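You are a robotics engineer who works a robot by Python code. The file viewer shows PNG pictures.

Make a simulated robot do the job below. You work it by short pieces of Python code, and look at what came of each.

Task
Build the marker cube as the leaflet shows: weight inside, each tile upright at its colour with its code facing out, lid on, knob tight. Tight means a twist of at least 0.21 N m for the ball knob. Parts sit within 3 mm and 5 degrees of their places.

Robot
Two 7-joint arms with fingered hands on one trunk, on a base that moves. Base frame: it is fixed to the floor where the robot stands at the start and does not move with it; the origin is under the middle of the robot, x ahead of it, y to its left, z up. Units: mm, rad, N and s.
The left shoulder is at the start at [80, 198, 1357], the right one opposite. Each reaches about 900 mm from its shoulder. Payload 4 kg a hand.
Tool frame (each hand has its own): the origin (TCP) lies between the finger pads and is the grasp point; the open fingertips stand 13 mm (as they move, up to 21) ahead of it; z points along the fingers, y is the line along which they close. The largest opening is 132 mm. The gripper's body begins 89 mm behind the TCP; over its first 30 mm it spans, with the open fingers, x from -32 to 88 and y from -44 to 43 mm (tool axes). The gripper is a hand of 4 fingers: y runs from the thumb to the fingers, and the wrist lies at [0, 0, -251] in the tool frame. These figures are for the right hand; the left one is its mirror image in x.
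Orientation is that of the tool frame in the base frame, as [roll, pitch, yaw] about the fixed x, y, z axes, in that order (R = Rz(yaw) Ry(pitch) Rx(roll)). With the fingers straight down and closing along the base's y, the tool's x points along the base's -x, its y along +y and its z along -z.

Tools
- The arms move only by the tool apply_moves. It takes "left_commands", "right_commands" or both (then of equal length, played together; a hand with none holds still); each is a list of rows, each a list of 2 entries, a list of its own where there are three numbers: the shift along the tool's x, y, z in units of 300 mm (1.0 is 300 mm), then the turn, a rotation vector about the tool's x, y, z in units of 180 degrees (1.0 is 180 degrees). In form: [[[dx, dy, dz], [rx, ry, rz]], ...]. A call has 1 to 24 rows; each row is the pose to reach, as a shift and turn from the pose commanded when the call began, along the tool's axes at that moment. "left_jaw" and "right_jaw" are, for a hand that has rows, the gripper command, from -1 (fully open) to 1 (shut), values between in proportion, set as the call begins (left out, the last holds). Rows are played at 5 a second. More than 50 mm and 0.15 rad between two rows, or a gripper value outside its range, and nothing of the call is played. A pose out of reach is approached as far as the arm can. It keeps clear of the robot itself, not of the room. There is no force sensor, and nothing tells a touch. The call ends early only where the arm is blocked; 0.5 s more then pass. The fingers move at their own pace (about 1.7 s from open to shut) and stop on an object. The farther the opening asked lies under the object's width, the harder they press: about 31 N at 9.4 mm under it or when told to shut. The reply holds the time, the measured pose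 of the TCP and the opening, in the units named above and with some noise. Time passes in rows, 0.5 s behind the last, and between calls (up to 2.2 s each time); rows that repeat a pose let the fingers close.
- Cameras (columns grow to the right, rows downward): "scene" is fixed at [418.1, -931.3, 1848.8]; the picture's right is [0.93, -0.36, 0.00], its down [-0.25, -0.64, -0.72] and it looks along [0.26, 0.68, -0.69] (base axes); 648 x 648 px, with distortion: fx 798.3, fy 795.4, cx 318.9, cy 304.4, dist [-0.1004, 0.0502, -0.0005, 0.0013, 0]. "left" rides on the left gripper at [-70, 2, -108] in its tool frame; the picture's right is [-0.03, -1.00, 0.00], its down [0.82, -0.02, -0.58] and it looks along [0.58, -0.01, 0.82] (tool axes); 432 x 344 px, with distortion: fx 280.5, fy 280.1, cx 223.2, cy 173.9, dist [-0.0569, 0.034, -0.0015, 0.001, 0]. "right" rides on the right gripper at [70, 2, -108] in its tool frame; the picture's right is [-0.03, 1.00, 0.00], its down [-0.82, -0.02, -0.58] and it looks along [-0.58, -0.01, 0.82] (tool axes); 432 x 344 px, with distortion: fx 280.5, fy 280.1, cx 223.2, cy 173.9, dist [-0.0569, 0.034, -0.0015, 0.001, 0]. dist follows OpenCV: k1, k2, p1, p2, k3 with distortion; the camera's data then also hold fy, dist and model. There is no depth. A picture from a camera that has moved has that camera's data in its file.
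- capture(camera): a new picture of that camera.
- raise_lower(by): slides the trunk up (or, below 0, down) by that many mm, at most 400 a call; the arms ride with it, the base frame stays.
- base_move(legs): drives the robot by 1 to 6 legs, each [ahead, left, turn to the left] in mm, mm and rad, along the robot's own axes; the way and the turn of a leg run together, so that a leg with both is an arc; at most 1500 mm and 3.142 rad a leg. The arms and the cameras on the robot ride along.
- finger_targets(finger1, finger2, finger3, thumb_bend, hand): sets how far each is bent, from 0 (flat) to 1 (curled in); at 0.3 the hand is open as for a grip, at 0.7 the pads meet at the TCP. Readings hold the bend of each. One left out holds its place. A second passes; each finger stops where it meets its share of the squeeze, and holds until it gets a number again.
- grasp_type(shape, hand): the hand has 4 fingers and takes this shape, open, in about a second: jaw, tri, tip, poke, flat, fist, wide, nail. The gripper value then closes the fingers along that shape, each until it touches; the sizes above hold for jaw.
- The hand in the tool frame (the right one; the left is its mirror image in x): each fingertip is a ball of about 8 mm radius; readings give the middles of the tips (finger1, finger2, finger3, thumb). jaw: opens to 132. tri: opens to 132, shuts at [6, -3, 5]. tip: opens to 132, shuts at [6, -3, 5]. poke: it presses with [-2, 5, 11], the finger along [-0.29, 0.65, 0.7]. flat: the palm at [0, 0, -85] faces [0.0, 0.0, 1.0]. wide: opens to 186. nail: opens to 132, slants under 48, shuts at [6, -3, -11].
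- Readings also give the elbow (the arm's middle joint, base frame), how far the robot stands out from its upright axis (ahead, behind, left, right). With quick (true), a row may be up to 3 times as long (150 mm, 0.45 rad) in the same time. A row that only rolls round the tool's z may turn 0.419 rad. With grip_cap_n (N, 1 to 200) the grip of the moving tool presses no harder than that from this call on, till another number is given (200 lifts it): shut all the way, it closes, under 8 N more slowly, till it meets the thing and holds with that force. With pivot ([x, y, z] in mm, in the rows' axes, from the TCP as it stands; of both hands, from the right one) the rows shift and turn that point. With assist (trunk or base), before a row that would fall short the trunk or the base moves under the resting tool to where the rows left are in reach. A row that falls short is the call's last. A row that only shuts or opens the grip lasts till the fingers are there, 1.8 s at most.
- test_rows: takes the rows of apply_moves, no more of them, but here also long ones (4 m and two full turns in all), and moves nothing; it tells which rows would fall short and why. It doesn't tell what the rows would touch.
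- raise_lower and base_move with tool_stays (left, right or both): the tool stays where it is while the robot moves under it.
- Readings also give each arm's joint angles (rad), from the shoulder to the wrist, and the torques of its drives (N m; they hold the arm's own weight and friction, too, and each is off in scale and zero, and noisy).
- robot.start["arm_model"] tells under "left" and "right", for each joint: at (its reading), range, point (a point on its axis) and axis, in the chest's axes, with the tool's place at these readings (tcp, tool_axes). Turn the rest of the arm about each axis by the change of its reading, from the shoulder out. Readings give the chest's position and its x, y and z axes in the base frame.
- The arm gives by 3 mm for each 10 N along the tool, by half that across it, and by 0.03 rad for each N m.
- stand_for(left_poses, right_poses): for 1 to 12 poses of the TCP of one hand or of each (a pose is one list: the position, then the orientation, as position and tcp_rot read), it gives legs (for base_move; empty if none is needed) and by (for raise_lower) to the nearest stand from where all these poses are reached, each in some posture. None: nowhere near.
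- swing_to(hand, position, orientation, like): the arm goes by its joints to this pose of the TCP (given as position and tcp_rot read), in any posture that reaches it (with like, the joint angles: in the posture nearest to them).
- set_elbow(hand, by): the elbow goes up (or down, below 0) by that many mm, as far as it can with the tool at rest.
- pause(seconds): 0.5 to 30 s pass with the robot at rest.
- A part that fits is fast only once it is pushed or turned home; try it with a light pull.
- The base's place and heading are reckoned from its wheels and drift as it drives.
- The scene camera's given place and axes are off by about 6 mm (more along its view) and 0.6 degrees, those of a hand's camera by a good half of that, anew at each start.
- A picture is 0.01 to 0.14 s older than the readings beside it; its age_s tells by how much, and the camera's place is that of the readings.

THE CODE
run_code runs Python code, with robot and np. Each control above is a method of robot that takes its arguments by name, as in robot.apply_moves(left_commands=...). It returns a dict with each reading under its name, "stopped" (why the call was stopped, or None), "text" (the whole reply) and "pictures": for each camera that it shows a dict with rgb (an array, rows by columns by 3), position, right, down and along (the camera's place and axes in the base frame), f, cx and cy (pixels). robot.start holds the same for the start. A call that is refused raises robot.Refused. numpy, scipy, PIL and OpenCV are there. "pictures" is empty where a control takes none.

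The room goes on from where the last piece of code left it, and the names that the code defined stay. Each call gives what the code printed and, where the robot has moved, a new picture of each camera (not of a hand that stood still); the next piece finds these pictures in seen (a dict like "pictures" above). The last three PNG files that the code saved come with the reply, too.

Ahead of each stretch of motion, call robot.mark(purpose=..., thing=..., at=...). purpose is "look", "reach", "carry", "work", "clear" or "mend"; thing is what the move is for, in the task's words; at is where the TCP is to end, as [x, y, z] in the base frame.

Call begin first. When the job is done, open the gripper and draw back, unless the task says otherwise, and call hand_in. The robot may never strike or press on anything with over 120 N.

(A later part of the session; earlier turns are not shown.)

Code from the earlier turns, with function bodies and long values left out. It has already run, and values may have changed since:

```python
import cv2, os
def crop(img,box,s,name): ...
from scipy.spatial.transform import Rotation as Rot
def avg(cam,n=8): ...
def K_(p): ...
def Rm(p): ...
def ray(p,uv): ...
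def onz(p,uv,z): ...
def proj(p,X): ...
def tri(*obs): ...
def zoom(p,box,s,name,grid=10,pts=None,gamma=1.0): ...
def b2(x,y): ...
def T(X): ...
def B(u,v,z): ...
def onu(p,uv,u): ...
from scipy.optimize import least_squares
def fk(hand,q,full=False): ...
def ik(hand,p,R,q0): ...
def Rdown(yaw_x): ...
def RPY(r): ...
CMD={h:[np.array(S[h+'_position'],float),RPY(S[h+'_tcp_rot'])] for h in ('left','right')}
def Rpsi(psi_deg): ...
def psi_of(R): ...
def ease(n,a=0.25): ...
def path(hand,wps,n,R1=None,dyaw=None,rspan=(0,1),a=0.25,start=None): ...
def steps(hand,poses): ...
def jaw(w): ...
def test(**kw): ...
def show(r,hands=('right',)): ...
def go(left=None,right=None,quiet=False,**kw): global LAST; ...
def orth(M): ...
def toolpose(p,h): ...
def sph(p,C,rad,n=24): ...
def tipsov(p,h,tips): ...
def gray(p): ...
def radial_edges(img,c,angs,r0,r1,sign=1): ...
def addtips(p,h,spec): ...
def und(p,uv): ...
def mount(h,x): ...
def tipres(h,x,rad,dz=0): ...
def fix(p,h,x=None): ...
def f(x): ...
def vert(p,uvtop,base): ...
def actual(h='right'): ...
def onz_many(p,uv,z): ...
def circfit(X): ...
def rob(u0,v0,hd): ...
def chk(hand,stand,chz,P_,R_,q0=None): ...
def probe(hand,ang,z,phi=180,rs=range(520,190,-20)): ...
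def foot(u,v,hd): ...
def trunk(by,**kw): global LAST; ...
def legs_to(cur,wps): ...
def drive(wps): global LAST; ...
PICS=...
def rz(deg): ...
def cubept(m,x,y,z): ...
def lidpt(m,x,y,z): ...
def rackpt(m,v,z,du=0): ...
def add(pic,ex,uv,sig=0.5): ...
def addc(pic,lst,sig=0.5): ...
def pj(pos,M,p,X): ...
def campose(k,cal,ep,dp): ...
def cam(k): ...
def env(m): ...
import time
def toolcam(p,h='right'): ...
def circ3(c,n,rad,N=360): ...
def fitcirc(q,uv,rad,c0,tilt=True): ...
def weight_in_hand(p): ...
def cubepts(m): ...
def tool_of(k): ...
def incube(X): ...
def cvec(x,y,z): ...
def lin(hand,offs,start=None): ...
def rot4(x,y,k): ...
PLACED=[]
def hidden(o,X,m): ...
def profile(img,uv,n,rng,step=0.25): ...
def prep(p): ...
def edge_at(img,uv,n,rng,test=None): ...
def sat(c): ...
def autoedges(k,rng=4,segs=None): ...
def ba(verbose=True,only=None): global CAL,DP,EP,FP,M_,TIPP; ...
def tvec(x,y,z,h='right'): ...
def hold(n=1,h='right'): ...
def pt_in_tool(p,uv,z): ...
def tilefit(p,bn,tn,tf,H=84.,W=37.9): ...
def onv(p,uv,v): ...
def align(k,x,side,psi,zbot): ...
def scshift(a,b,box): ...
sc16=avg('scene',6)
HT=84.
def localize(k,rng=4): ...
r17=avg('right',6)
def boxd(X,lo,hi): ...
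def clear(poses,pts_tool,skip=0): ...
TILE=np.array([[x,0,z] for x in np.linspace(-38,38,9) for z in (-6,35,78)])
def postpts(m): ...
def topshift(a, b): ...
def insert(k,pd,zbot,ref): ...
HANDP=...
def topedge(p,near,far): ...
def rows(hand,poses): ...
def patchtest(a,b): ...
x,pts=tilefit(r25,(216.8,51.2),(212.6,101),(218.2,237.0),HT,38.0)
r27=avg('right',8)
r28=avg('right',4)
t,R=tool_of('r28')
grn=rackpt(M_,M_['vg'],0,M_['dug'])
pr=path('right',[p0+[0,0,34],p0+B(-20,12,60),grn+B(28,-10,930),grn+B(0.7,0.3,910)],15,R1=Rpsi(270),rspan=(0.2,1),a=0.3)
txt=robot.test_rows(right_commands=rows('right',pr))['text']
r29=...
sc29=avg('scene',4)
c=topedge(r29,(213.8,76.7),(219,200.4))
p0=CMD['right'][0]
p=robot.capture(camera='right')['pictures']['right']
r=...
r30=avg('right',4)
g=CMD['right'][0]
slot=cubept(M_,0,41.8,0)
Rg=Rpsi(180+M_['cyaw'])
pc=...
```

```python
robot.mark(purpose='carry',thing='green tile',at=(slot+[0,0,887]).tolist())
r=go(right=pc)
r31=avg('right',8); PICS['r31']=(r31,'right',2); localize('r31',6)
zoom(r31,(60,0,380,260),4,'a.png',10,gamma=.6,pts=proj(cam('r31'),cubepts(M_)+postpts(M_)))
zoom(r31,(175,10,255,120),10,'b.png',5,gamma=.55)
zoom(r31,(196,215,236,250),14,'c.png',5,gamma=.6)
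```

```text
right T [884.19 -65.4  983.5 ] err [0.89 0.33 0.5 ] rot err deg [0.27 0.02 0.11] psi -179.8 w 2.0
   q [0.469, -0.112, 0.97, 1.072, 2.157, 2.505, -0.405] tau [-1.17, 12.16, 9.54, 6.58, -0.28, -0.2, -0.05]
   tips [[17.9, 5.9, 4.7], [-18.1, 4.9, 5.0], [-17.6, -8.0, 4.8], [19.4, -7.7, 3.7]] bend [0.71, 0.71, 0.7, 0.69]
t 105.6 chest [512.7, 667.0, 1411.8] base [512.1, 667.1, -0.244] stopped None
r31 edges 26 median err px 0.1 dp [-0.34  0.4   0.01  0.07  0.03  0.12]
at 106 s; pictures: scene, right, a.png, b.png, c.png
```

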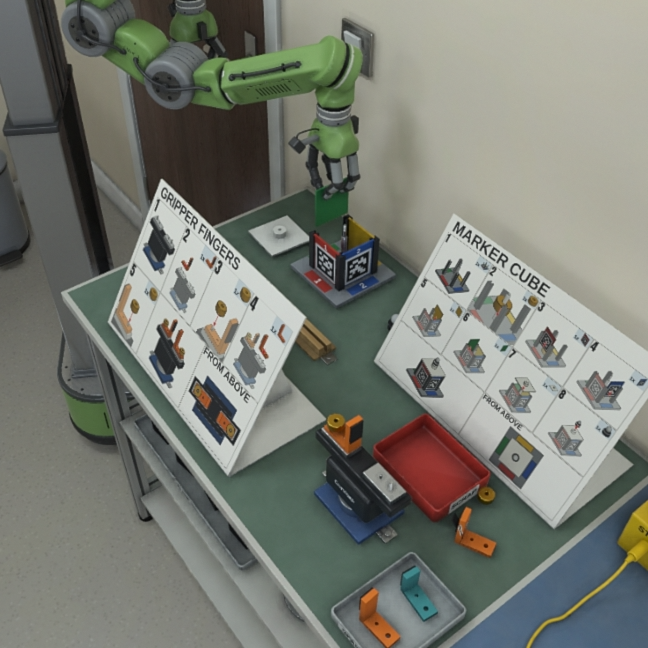

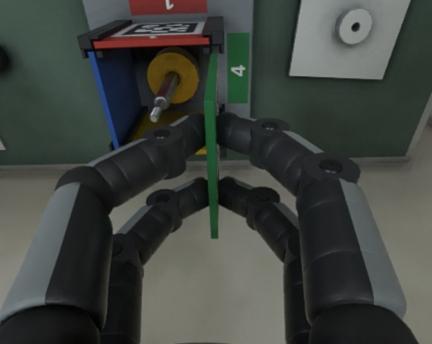

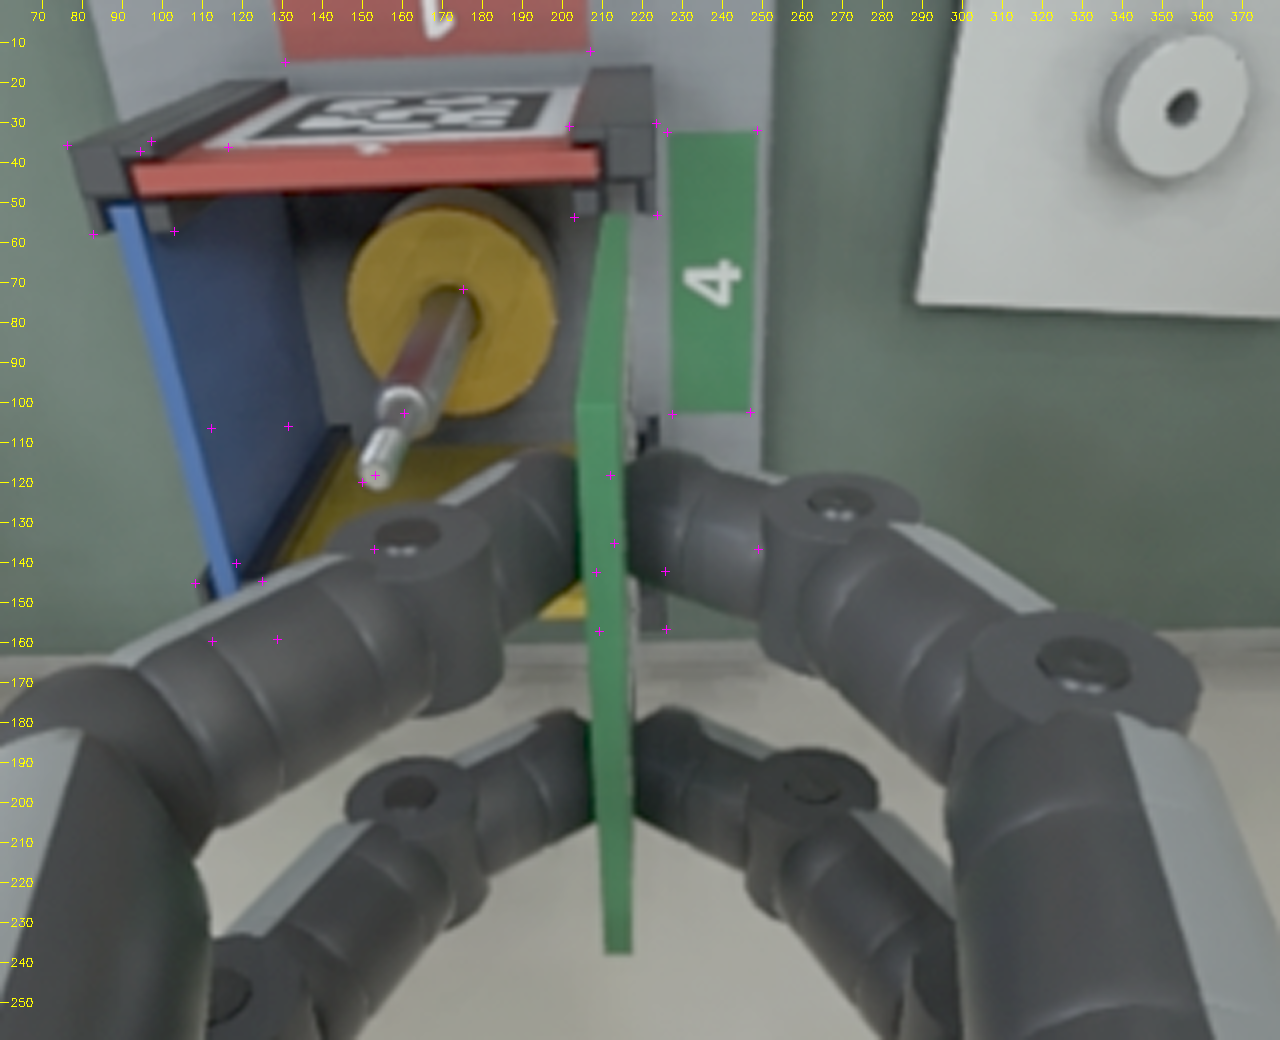

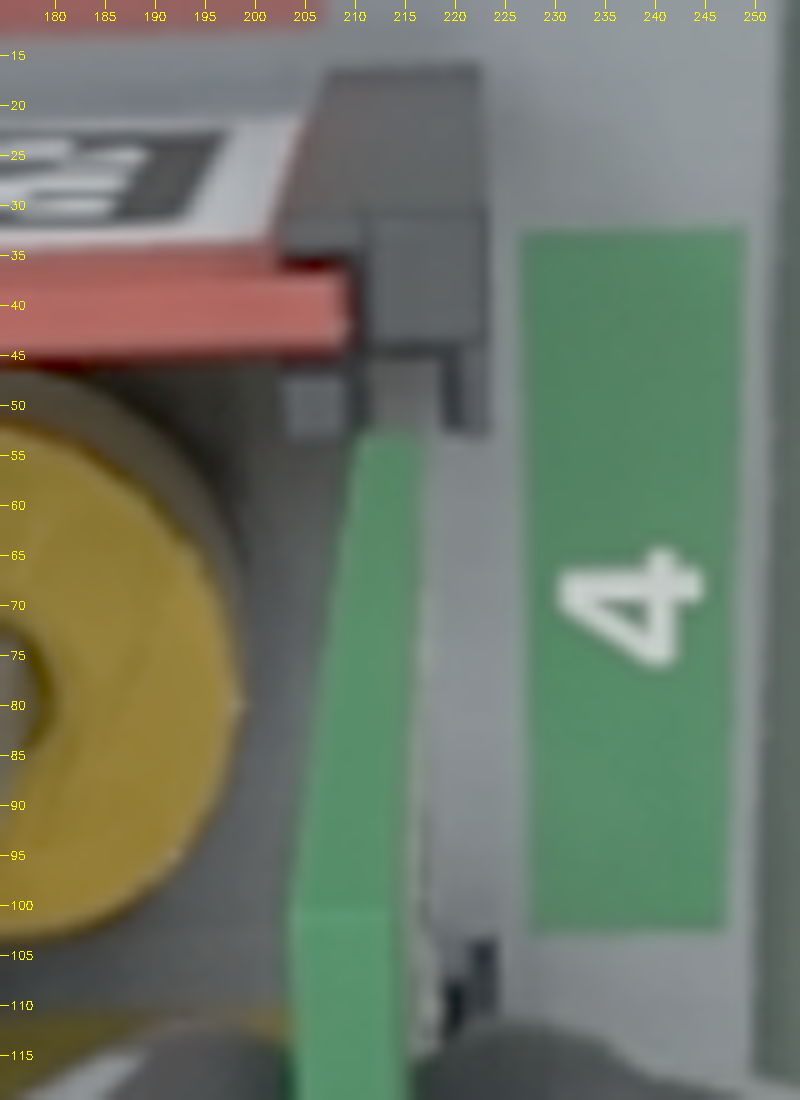

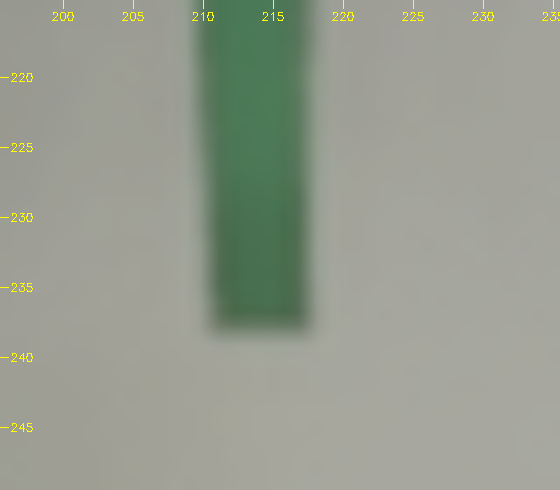

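```python
addc('r31',[('-so,so,zq',(223.3,30.5)),('-se,so,zq',(223.6,53.2)),('-se,se,zq',(203,53.5)),('0,0,zrod',(153.4,118.4))],0.6); localize('r31')
x,pts=tilefit(r31,(213.4,52.7),(208.3,100.2),(214.1,238.3),HT,38.0); t,R=tool_of('r31'); print(x,[incube(t+R@a) for a in pts])
pd,Rd=align('r31',x,1,180,898)
r=go(right=path('right',[pd],3,R1=Rd))
r32=avg('right',8); PICS['r32']=(r32,'right',2); localize('r32'); t,R=tool_of('r32'); print([incube(t+R@a) for a in pts]); pd,Rd=align('r32',x,1,180,898)
zoom(r32,(175,10,255,120),10,'a.png',5,gamma=.55,pts=proj(cam('r32'),postpts(M_)+[t+R@a for a in pts]))
```

```text
r31 edges 27 median err px 0.11 dp [-0.34  0.44  0.02 -0.02  0.04  0.04]
[-0.41 -1.2  -8.85  0.2  -0.45  0.85] [array([-37.04,  41.23, 906.68]), array([-37.75,  41.23, 990.68]), array([ 38.24,  40.14, 991.32]), array([ 38.95,  40.15, 907.33])]
shift [-0.34  1.11 -9.  ] turn [-0.14  0.47  0.82]
right T [882.42 -65.42 973.9 ] err [-0.55 -0.8  -0.1 ] rot err deg [ 0.09 -0.18 -0.14] psi -179.2 w 2.0
   q [0.464, -0.11, 0.939, 1.084, 2.175, 2.47, -0.386] tau [-1.71, 11.18, 9.78, 6.84, -0.31, -0.15, 0.03]
   tips [[17.9, 5.9, 4.7], [-18.1, 4.9, 5.0], [-17.6, -8.0, 4.8], [19.4, -7.7, 3.7]] bend [0.71, 0.71, 0.7, 0.69]
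t 106.6 chest [512.5, 667.0, 1411.8] base [512.1, 667.1, -0.244] stopped None
r32 edges 28 median err px 0.09 dp [ 0.16  0.59 -0.01  0.12 -0.05 -0.05]
[array([-38.07,  41.23, 897.48]), array([-38.35,  41.4 , 981.47]), array([ 37.65,  41.09, 981.72]), array([ 37.93,  40.91, 897.72])]
shift [0.31 0.57 0.4 ] turn [0.06 0.21 0.24]
at 107 s; pictures: scene, right, a.png
```

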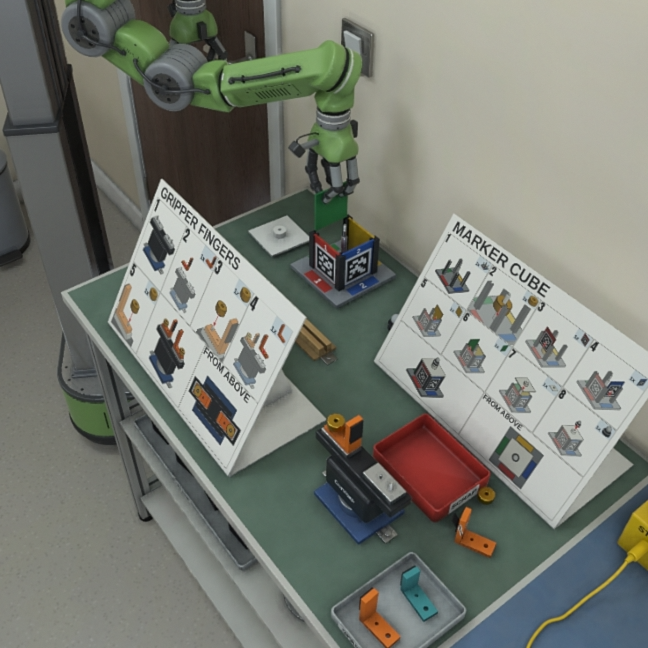

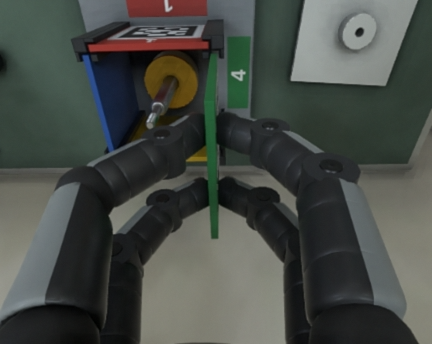

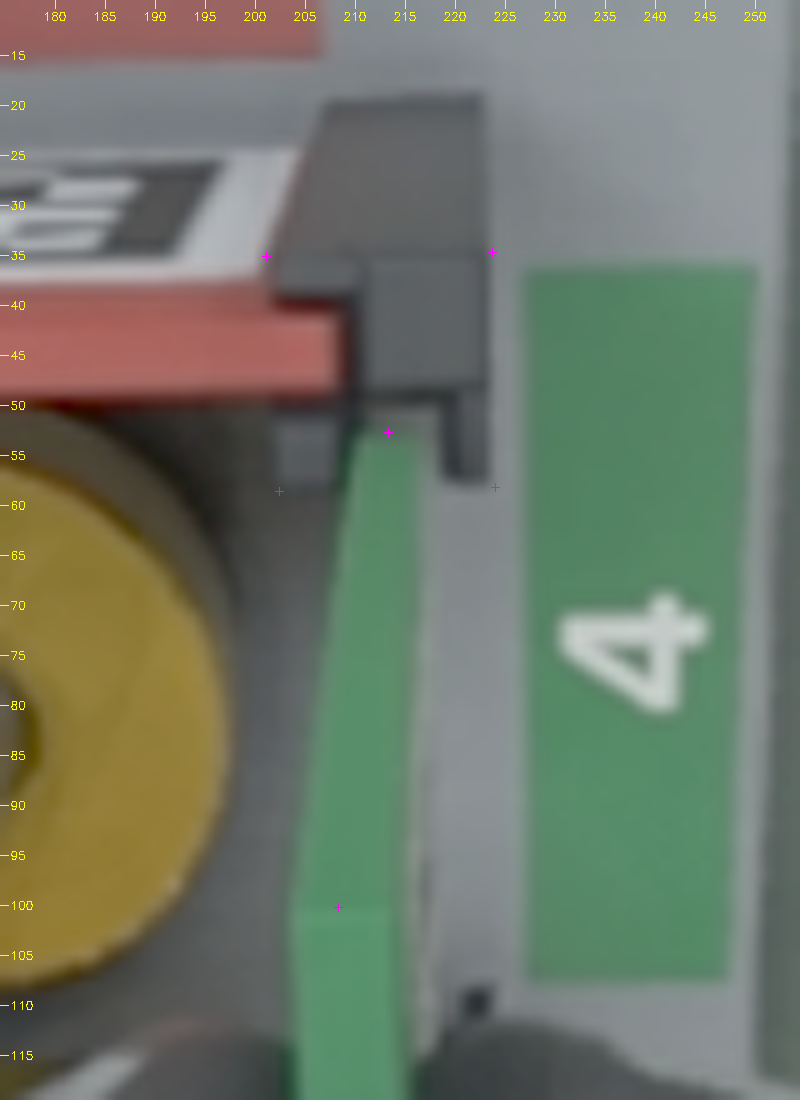

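```python
TF=(214.1,238.3)
r=insert('r32',CMD['right'][0]+cvec(0.1,0.65,0),897.6,r32)
r33=avg('right',4); PICS['r33']=(r33,'right',2); localize('r33'); t,R=tool_of('r33'); print([incube(t+R@a) for a in pts],'slip',topshift(r32,r33))
zoom(r33,(110,20,330,270),5,'a.png',10,gamma=.55,pts=proj(cam('r33'),postpts(M_)))
zoom(r31,(280,0,410,90),9,'b.png',5,gamma=1,pts=proj(cam('r31'),[lidpt(M_,a*48.2,b*48.2,M_['zl']) for a in (1,-1) for b in (1,-1)]+[lidpt(M_,0,0,M_['zlh'])]))
zoom(r17,(290,30,432,170),8,'c.png',5,gamma=1)
```

```text
z err -1.632890832048929 slip px 0.011550157405650907 [-2.03, 11.33, 9.51, 6.96, -0.31, -0.15, 0.05]
right T [883.95 -64.4  885.8 ] err [ 0.89 -0.43  0.11] rot err deg [ 0.09 -0.18 -0.14] psi -179.2 w 2.1
   q [0.464, -0.028, 0.653, 1.094, 2.402, 2.133, -0.159] tau [-1.9, 10.97, 8.92, 6.53, -0.4, -0.06, 0.02]
   tips [[17.9, 5.9, 4.7], [-18.1, 4.9, 5.0], [-17.6, -8.0, 4.8], [19.4, -7.7, 3.7]] bend [0.71, 0.71, 0.7, 0.69]
t 110.6 chest [512.4, 667.4, 1411.8] base [512.1, 667.1, -0.244] stopped None
r33 edges 26 median err px 0.15 dp [ 0.04 -0.55 -0.61 -0.08 -0.02 -0.01]
[array([-37.34,  41.38, 809.17]), array([-37.58,  41.64, 893.17]), array([ 38.42,  41.26, 893.38]), array([ 38.66,  41.  , 809.38])] slip 0.8293954944363975
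at 111 s; pictures: scene, right, a.png, b.png, c.png
```

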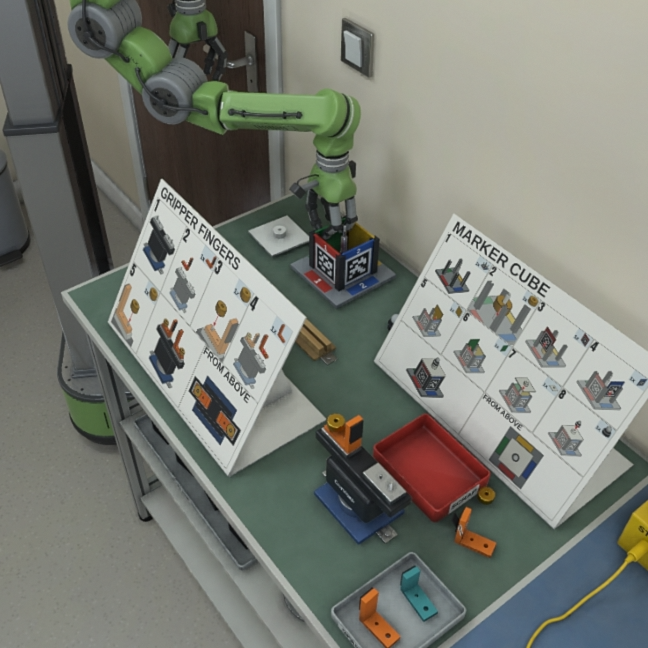

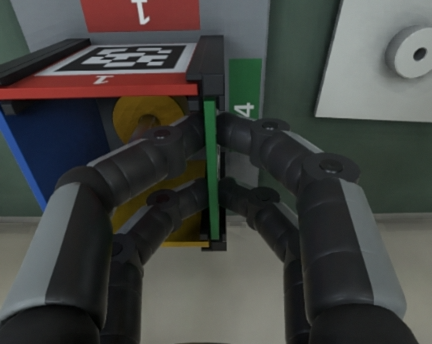

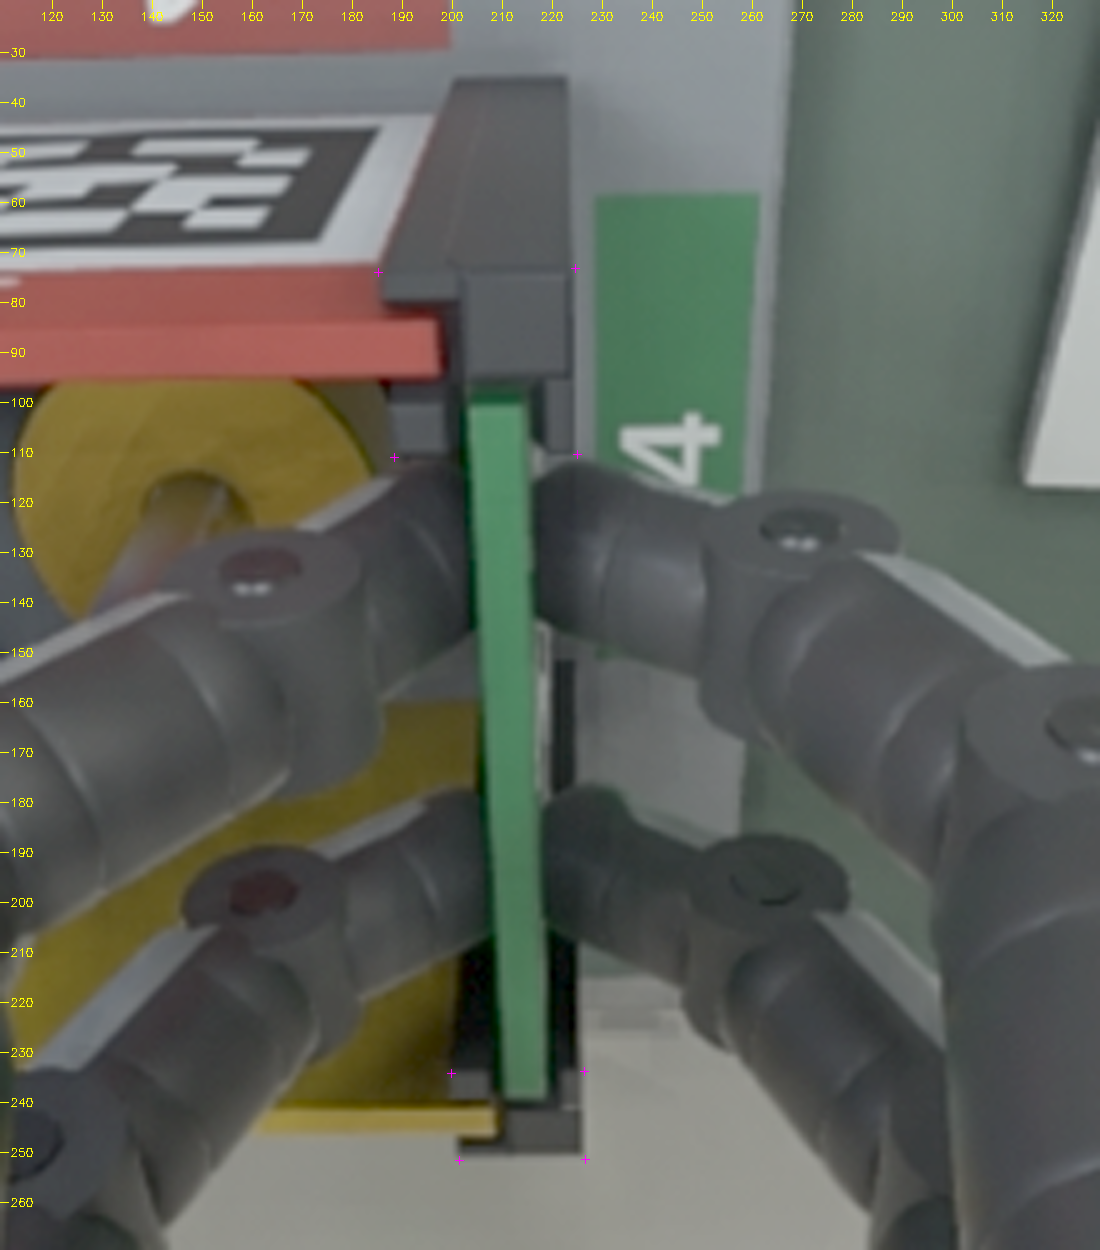

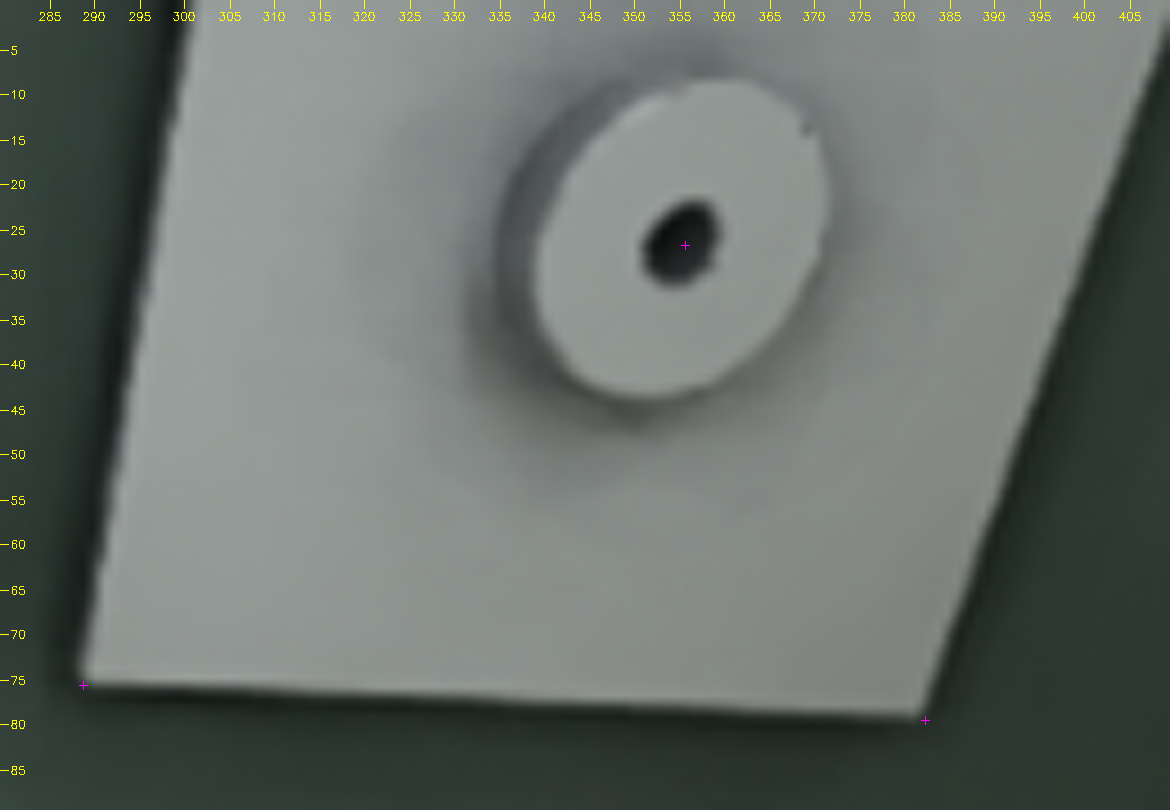

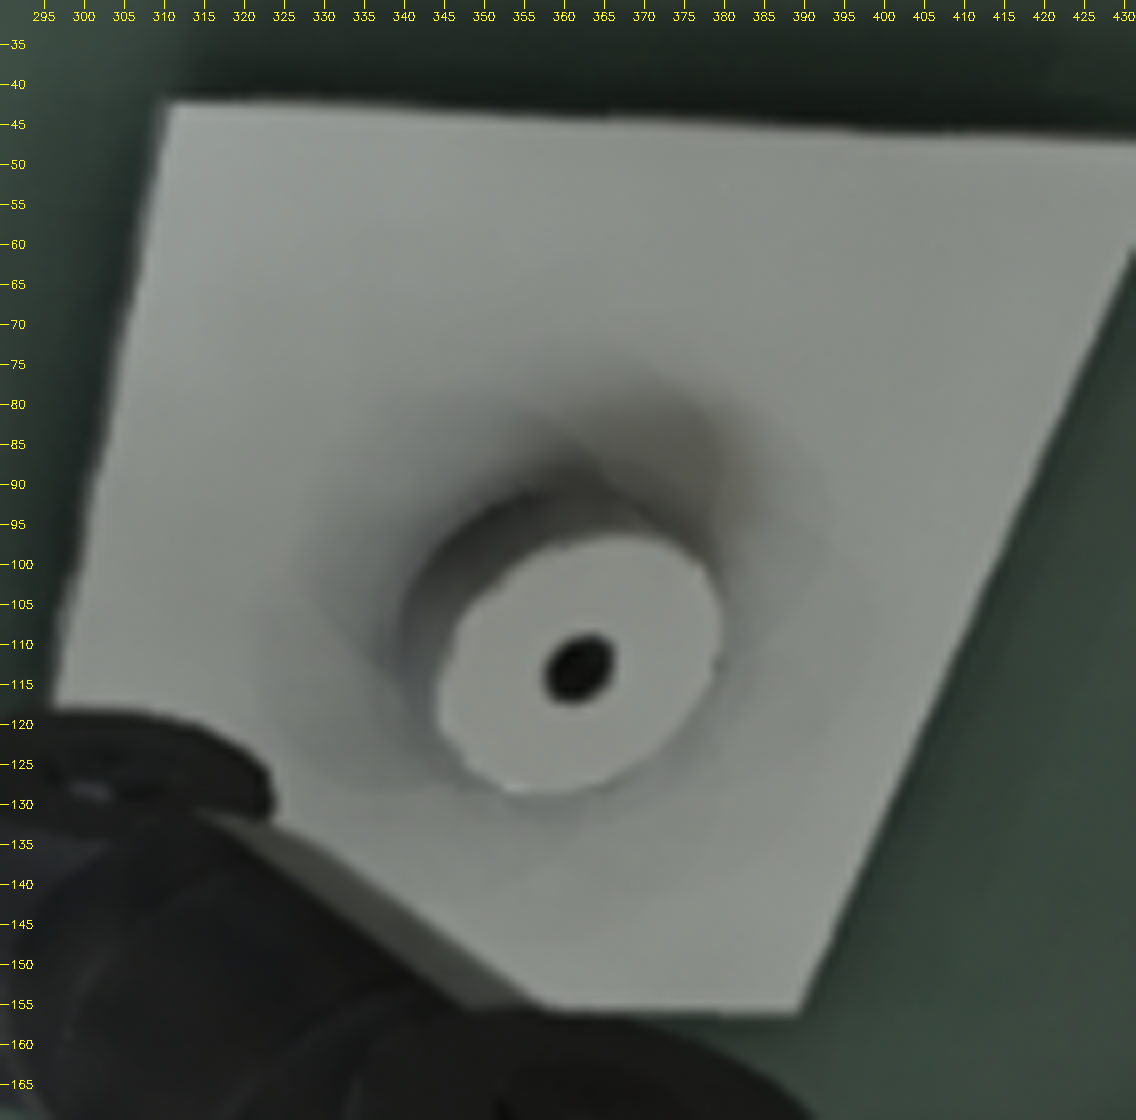

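```python
for ex,uv in [('la,-la,zl',(288.5,75.2)),('la,la,zl',(382,79.1)),('0,0,zlh',(355.2,26.3))]: add('r31','L('+ex+')',uv,0.5)
p0=CMD['right'][0]
robot.mark(purpose='clear',thing='green tile',at=(p0+[0,0,35]).tolist())
r=go(right=hold(),right_jaw=jaw(26),quiet=True); print(r['right_gripper_width']); PLACED.append(1)
for k in ('r12','r14','r15','r18','r21','r23','r26','r29','r32'): 
    if k in ('r18','r23','r29'): PICS.pop(k,None)
t0=time.time(); ba(only=['r17','r31','r25','r20','r16']); print(time.time()-t0)
lid=lidpt(M_,0,0,0); Rl=Rpsi(180+M_['lyaw'])
pr=path('right',[p0+[0,0,28],p0+B(-6,22,42),lid+B(4,-22,895),lid+[0,0,852]],13,R1=Rl,a=0.3)
print(clear(pr,HANDP,3)); print([np.round(T(p[0])) for p in pr]); test(right=pr+[(lid+[0,0,823],Rl)])
```

```text
25.7
cal {'scene': array([ 0.26, -1.67,  3.56, -6.12, -8.8 ,  5.58]), 'left': array([ 0.07, -1.91, -0.85,  4.74, -3.  , -0.48]), 'right': array([ 6.1 ,  3.84, -2.54, -3.73, -3.45, -0.2 ])} sd right [0.25 0.21 1.13 0.64 0.82 1.26] ep [-18.82 -18.58 -11.37] tip [8.28 0.42]
{'cu': (883.57, 0.18), 'cv': (-107.49, 0.2), 'cyaw': (0.09, 0.08), 'zp': (810.4, 1.17), 'a': (74.59, 0.3), 'p0': (50.88, 0.08), 'p1': (71.88, 0.12), 'pl': (33.97, 0.06), 'zrod': (920.51, 1.19), 'zsh': (892.88, 1.3), 'lu': (844.74, 0.29), 'lv': (55.87, 0.32), 'lyaw': (-3.12, 0.18), 'la': (48.23, 0.16), 'zl': (809.33, 1.23), 'zlh': (823.04, 1.27), 'ru': (721.54, 0.6), 'ryaw': (0.02, 0.16), 'zt': (888.75, 1.18), 'tw': (37.9, 0.14), 'vb': (83.65, 0.42), 'vg': (-14.11, 0.38), 'vr': (-111.64, 0.43), 'vy': (-209.41, 0.7), 'so': (47.81, 0.09), 'se': (33.96, 0.07), 'si': (37.97, 0.13), 'sl': (45.65, 0.14), 'sb': (39.84, 0.11), 'zq': (894.53, 1.15), 'si0': (39.6, 0.27), 'sl0': (43.92, 0.26), 'dub': (0.07, 0.63), 'dug': (0.22, 0.53), 'dur': (-0.06, 0.54), 'duy':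 (-0.22, 0.63)}
r16 rms 0.38 edges 42 0.13 dp [-0.38 -0.57 -0.14 -0.48 -0.   -0.42] []
r17 rms 0.36 edges 3 0.19 dp [ 0.42 -1.23  0.7  -0.56 -0.01 -0.71] []
r20 rms 0.35 edges 32 0.14 dp [-0.15  0.02 -0.69  0.15  0.14  0.07] []
r25 rms 0.27 edges 10 0.1 dp [ 0.62  1.39  0.16  0.17 -0.37  0.13] []
r31 rms 0.14 edges 27 0.11 dp [-0.16  0.5   0.26  0.24  0.13 -0.03] []
10.666023254394531
{'cube': np.float64(11.8), 'rod': np.float64(16.4), 'lid': np.float64(15.0), 'Gleaf': np.float64(214.6), 'wall': np.float64(91.3)}
[array([883., -64., 890.]), array([883., -64., 898.]), array([883., -64., 913.]), array([880., -51., 926.]), array([874., -32., 927.]), array([867., -14., 922.]), array([860.,   4., 915.]), array([853.,  20., 906.]), array([848.,  35., 894.]), array([846.,  46., 878.]), array([845.,  52., 864.]), array([845.,  55., 856.]), array([845.,  56., 852.])]
right max step [29.    0.01]
every row is in reach
right fingertips at the last pose, as now bent (base frame): [[776.0, 297.0, 818.0], [811.0, 306.0, 818.0], [820.0, 265.0, 818.0], [784.0, 257.0, 818.0]]
at 112 s; pictures: scene, right
```

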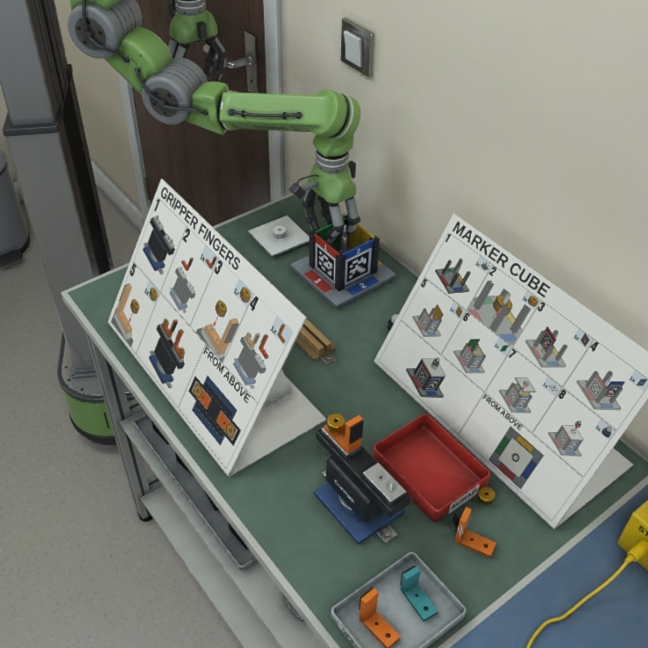

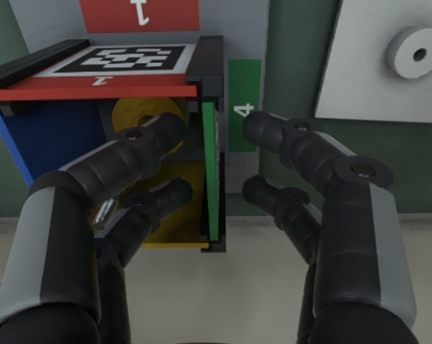

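```python
robot.mark(purpose='reach',thing='lid',at=(lid+[0,0,823]).tolist())
pr=path('right',[p0+[0,0,32],p0+B(-6,24,46),lid+B(4,-20,895),lid+[0,0,850]],14,R1=Rl,a=0.3)
r=go(right=pr)
r34=avg('right',6); PICS['r34']=(r34,'right',2); l34=avg('left',4)
zoom(r34,(0,0,432,344),3,'a.png',20,gamma=.9,pts=proj(cam('r34'),[lidpt(M_,a*48.2,b*48.2,M_['zl']) for a in (1,-1) for b in (1,-1)]+[lidpt(M_,0,0,M_['zlh'])]))
zoom(l34,(150,200,320,344),7,'b.png',10,gamma=.7)
```

```text
right T [844.74  56.63 851.  ] err [-0.    0.76  1.  ] rot err deg [-0.07  0.22  0.23] psi -182.9 w 26.1
   q [0.349, -0.429, 0.654, 1.461, 2.431, 2.084, 0.047] tau [-1.4, 5.89, 6.74, 6.99, -0.28, -0.16, 0.04]
   tips [[16.9, 21.5, 5.1], [-18.0, 20.6, 5.4], [-18.1, -21.4, 4.7], [18.1, -20.9, 5.4]] bend [0.62, 0.62, 0.62, 0.62]
t 115.1 chest [510.1, 667.0, 1412.3] base [512.1, 667.1, -0.244] stopped None
at 115 s; pictures: scene, right, a.png, b.png
```

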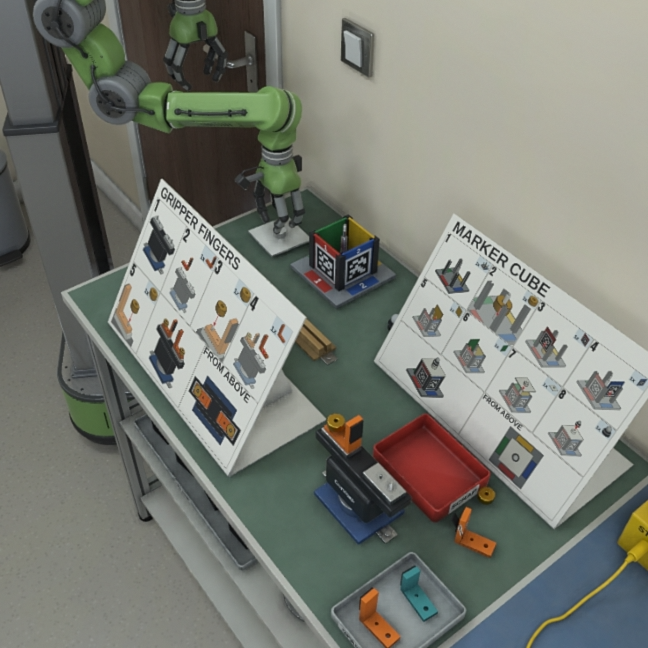

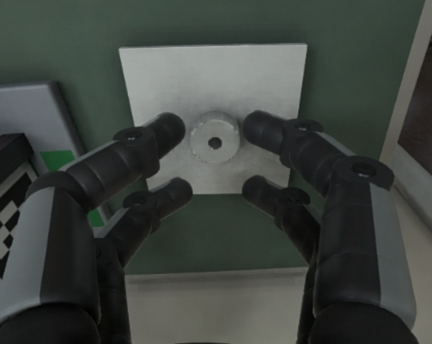

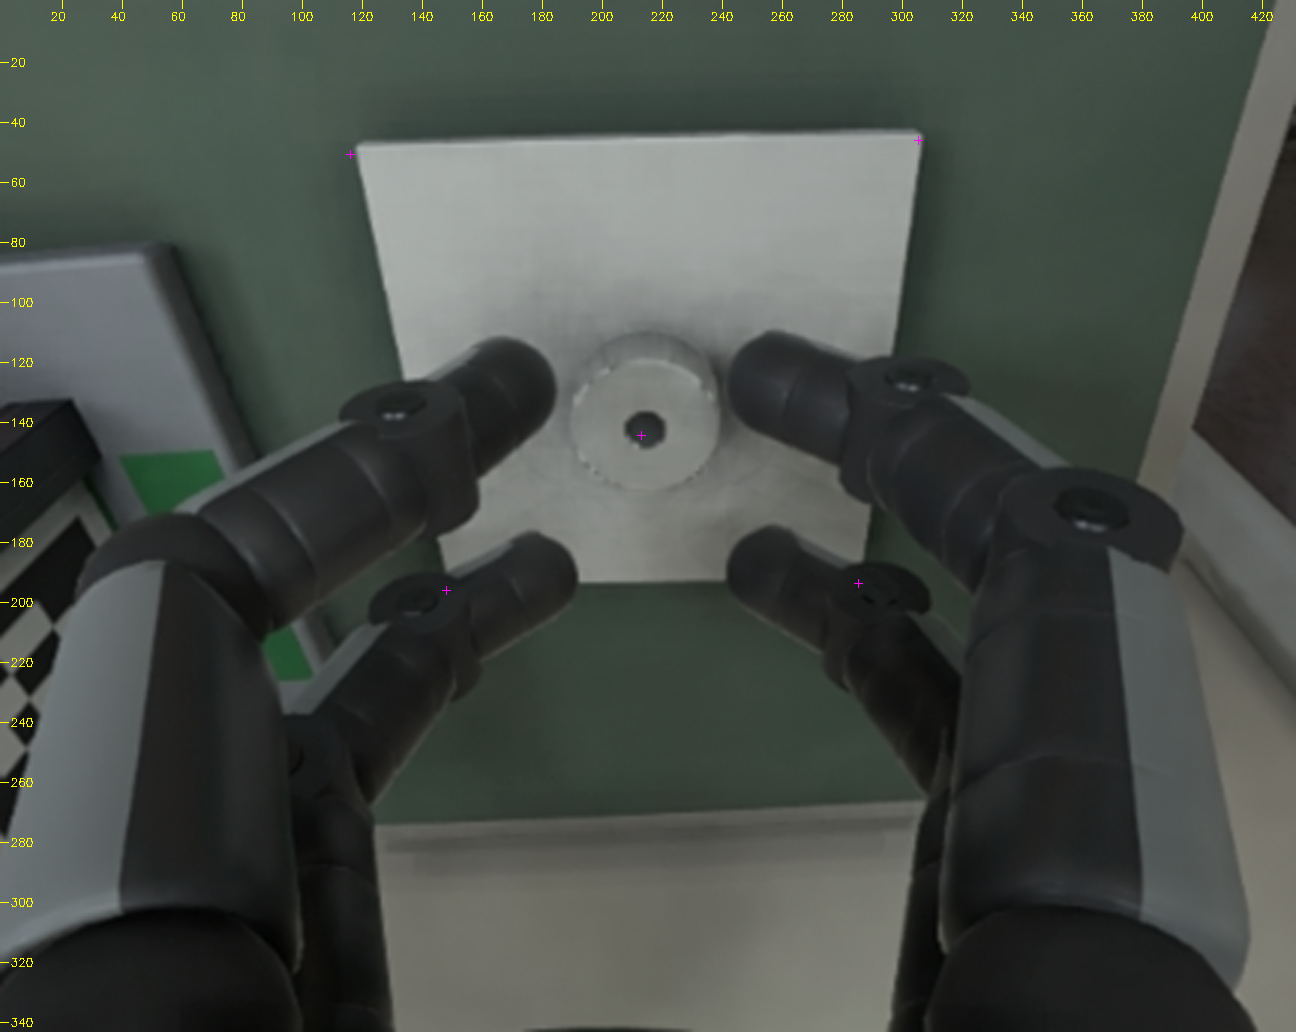

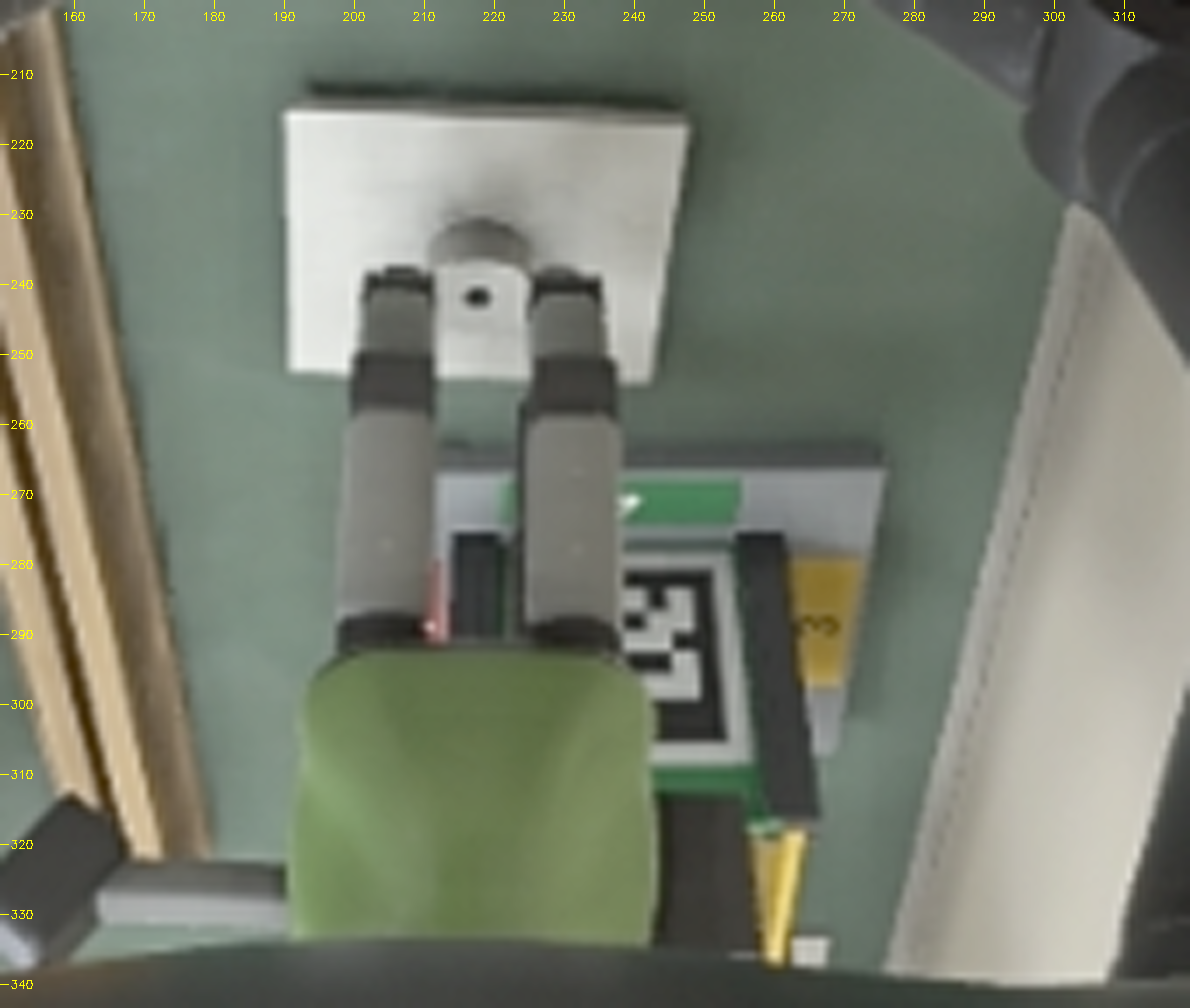

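```python
LA=48.23; LB=M_['zlh']-M_['zl']
def lidfit(p,x0,hole,rng=6,tilt=0.3,dark=True):
    q=toolcam(p); img=prep(p); x=np.array(x0,float)
    def P(x,loc): return np.atleast_2d(loc)@Rot.from_rotvec(np.radians(x[3:])).as_matrix().T+x[:3]
    for rg in (rng,2.5):
        L=[];UV=[];N=[]
        for k in range(4):
            for s_ in np.linspace(-44,44,23):
                loc=rz(90*k)@[LA,s_,0]; uv=proj(q,P(x,loc))[0]; tg=proj(q,P(x,rz(90*k)@[LA,s_+1,0]))[0]-uv; ins=proj(q,P(x,rz(90*k)@[LA-1,s_,0]))[0]-uv
                n=np.array([-tg[1],tg[0]])/np.linalg.norm(tg); n*=np.sign(n@ins)
                if not(8<uv[0]<423 and 8<uv[1]<335): continue
                if k==0 and False: continue
                e=edge_at(img,uv,n,rg,lambda a,b: b.mean()>105 and sat(b)<0.14 and b.mean()-a.mean()>25)
                if e is not None: L.append(loc);UV.append(e);N.append(n)
        L,UV,N=map(np.array,(L,UV,N)); w=np.where(L[:,0]>LA-0.1,0.35,1.0)   # the near side face shows too
        near=np.where(L[:,0]>LA-0.1)[0]; L2=L.copy(); L2[near,2]=4.0
        f=lambda x: np.r_[((proj(q,P(x,L2))-UV)*N).sum(1)*w/0.3,(proj(q,P(x,[0,0,-LB]))[0]-hole)/0.2,x[3:5]/tilt]
        s=least_squares(f,x,loss='soft_l1'); x=s.x
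    print('lid in tool',x,'n',len(L),'med',np.median(np.abs(s.fun[:len(L)]))*0.3,'hole res',s.fun[len(L):len(L)+2]*0.2)
    return x,UV
def blob(p,c,r_):
    e=radial_edges(gray(p),c,np.radians(np.arange(0,360,15)),r_-3,r_+3,1)[:,:2]; el=cv2.fitEllipse(e.astype(np.float32)); return np.array(el[0]),el[1]
hc,hd=blob(r34,(214.3,142.3),6.5); print(hc,hd)
xl,UV=lidfit(r34,[0,0,41,0,0,0],hc)
q=toolcam(r34); zb=xl[2]-LB; print('boss dia',np.linalg.norm(onz(q,(189.8,140.5),zb)-onz(q,(239.3,139.5),zb)),'hole',hd[1]*np.linalg.norm(onz(q,(214,142),zb)-onz(q,(215,142),zb)))
zoom(r34,(100,30,330,210),5,'a.png',10,pts=UV)
```

```text
[214.81 142.64] (11.961511611938477, 13.778958320617676)
lid in tool [-1.29 -0.64 41.84  0.21  0.14  0.55] n 49 med 0.07909679191947516 hole res [-0.07  0.38]
boss dia 27.744418975952655 hole 7.751018697589666
at 115 s; pictures: a.png
```

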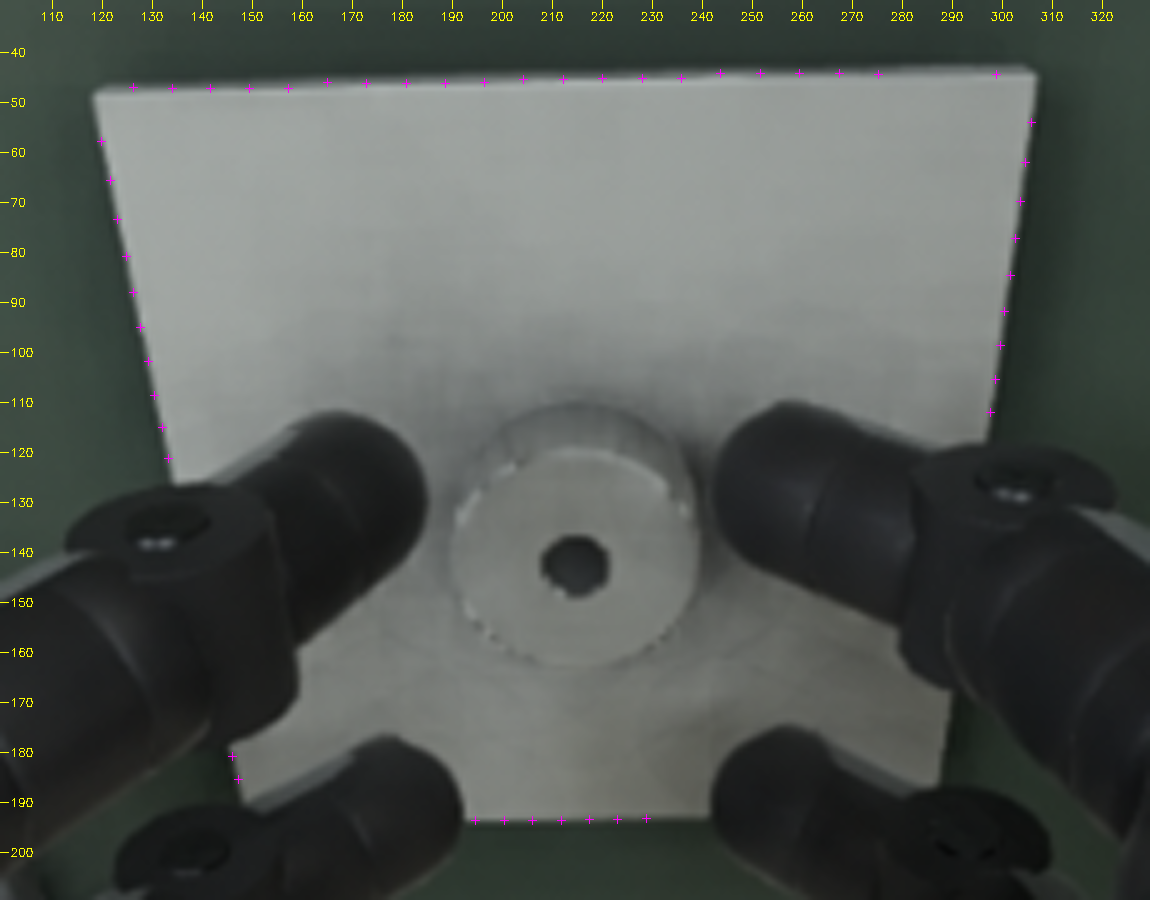

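```python
p0=CMD['right'][0]
r=go(right=path('right',[p0+tvec(xl[0],xl[1],8),p0+tvec(xl[0],xl[1],xl[2]-13.8)],5),quiet=True)
p=avg('right',3); print(r['right_position'][2]-CMD['right'][0][2],r['right_gripper_width'])
q=toolcam(p); c=proj(q,[[0,0,0.2]])[0]; hc,hd=blob(p,c,7.5); xl2,UV=lidfit(p,[0,0,13.8,0,0,0.5],hc)
zoom(p,(60,30,380,260),4,'b.png',10,pts=np.vstack([UV,hc]))
if np.linalg.norm(xl2[:2])<2.5 and 12<xl2[2]<15.5:
    r=go(right=hold(),right_jaw=1.0,grip_cap_n=20)
r35=avg('right',4); zoom(r35,(60,30,380,260),4,'a.png',10)
```

```text
3.6362580945600484 26.4
lid in tool [-0.58  1.2  16.25 -0.7   0.72 -0.  ] n 48 med 0.05402458882960408 hole res [ 0.7  -0.72]
at 117 s; pictures: scene, right, b.png, a.png
```

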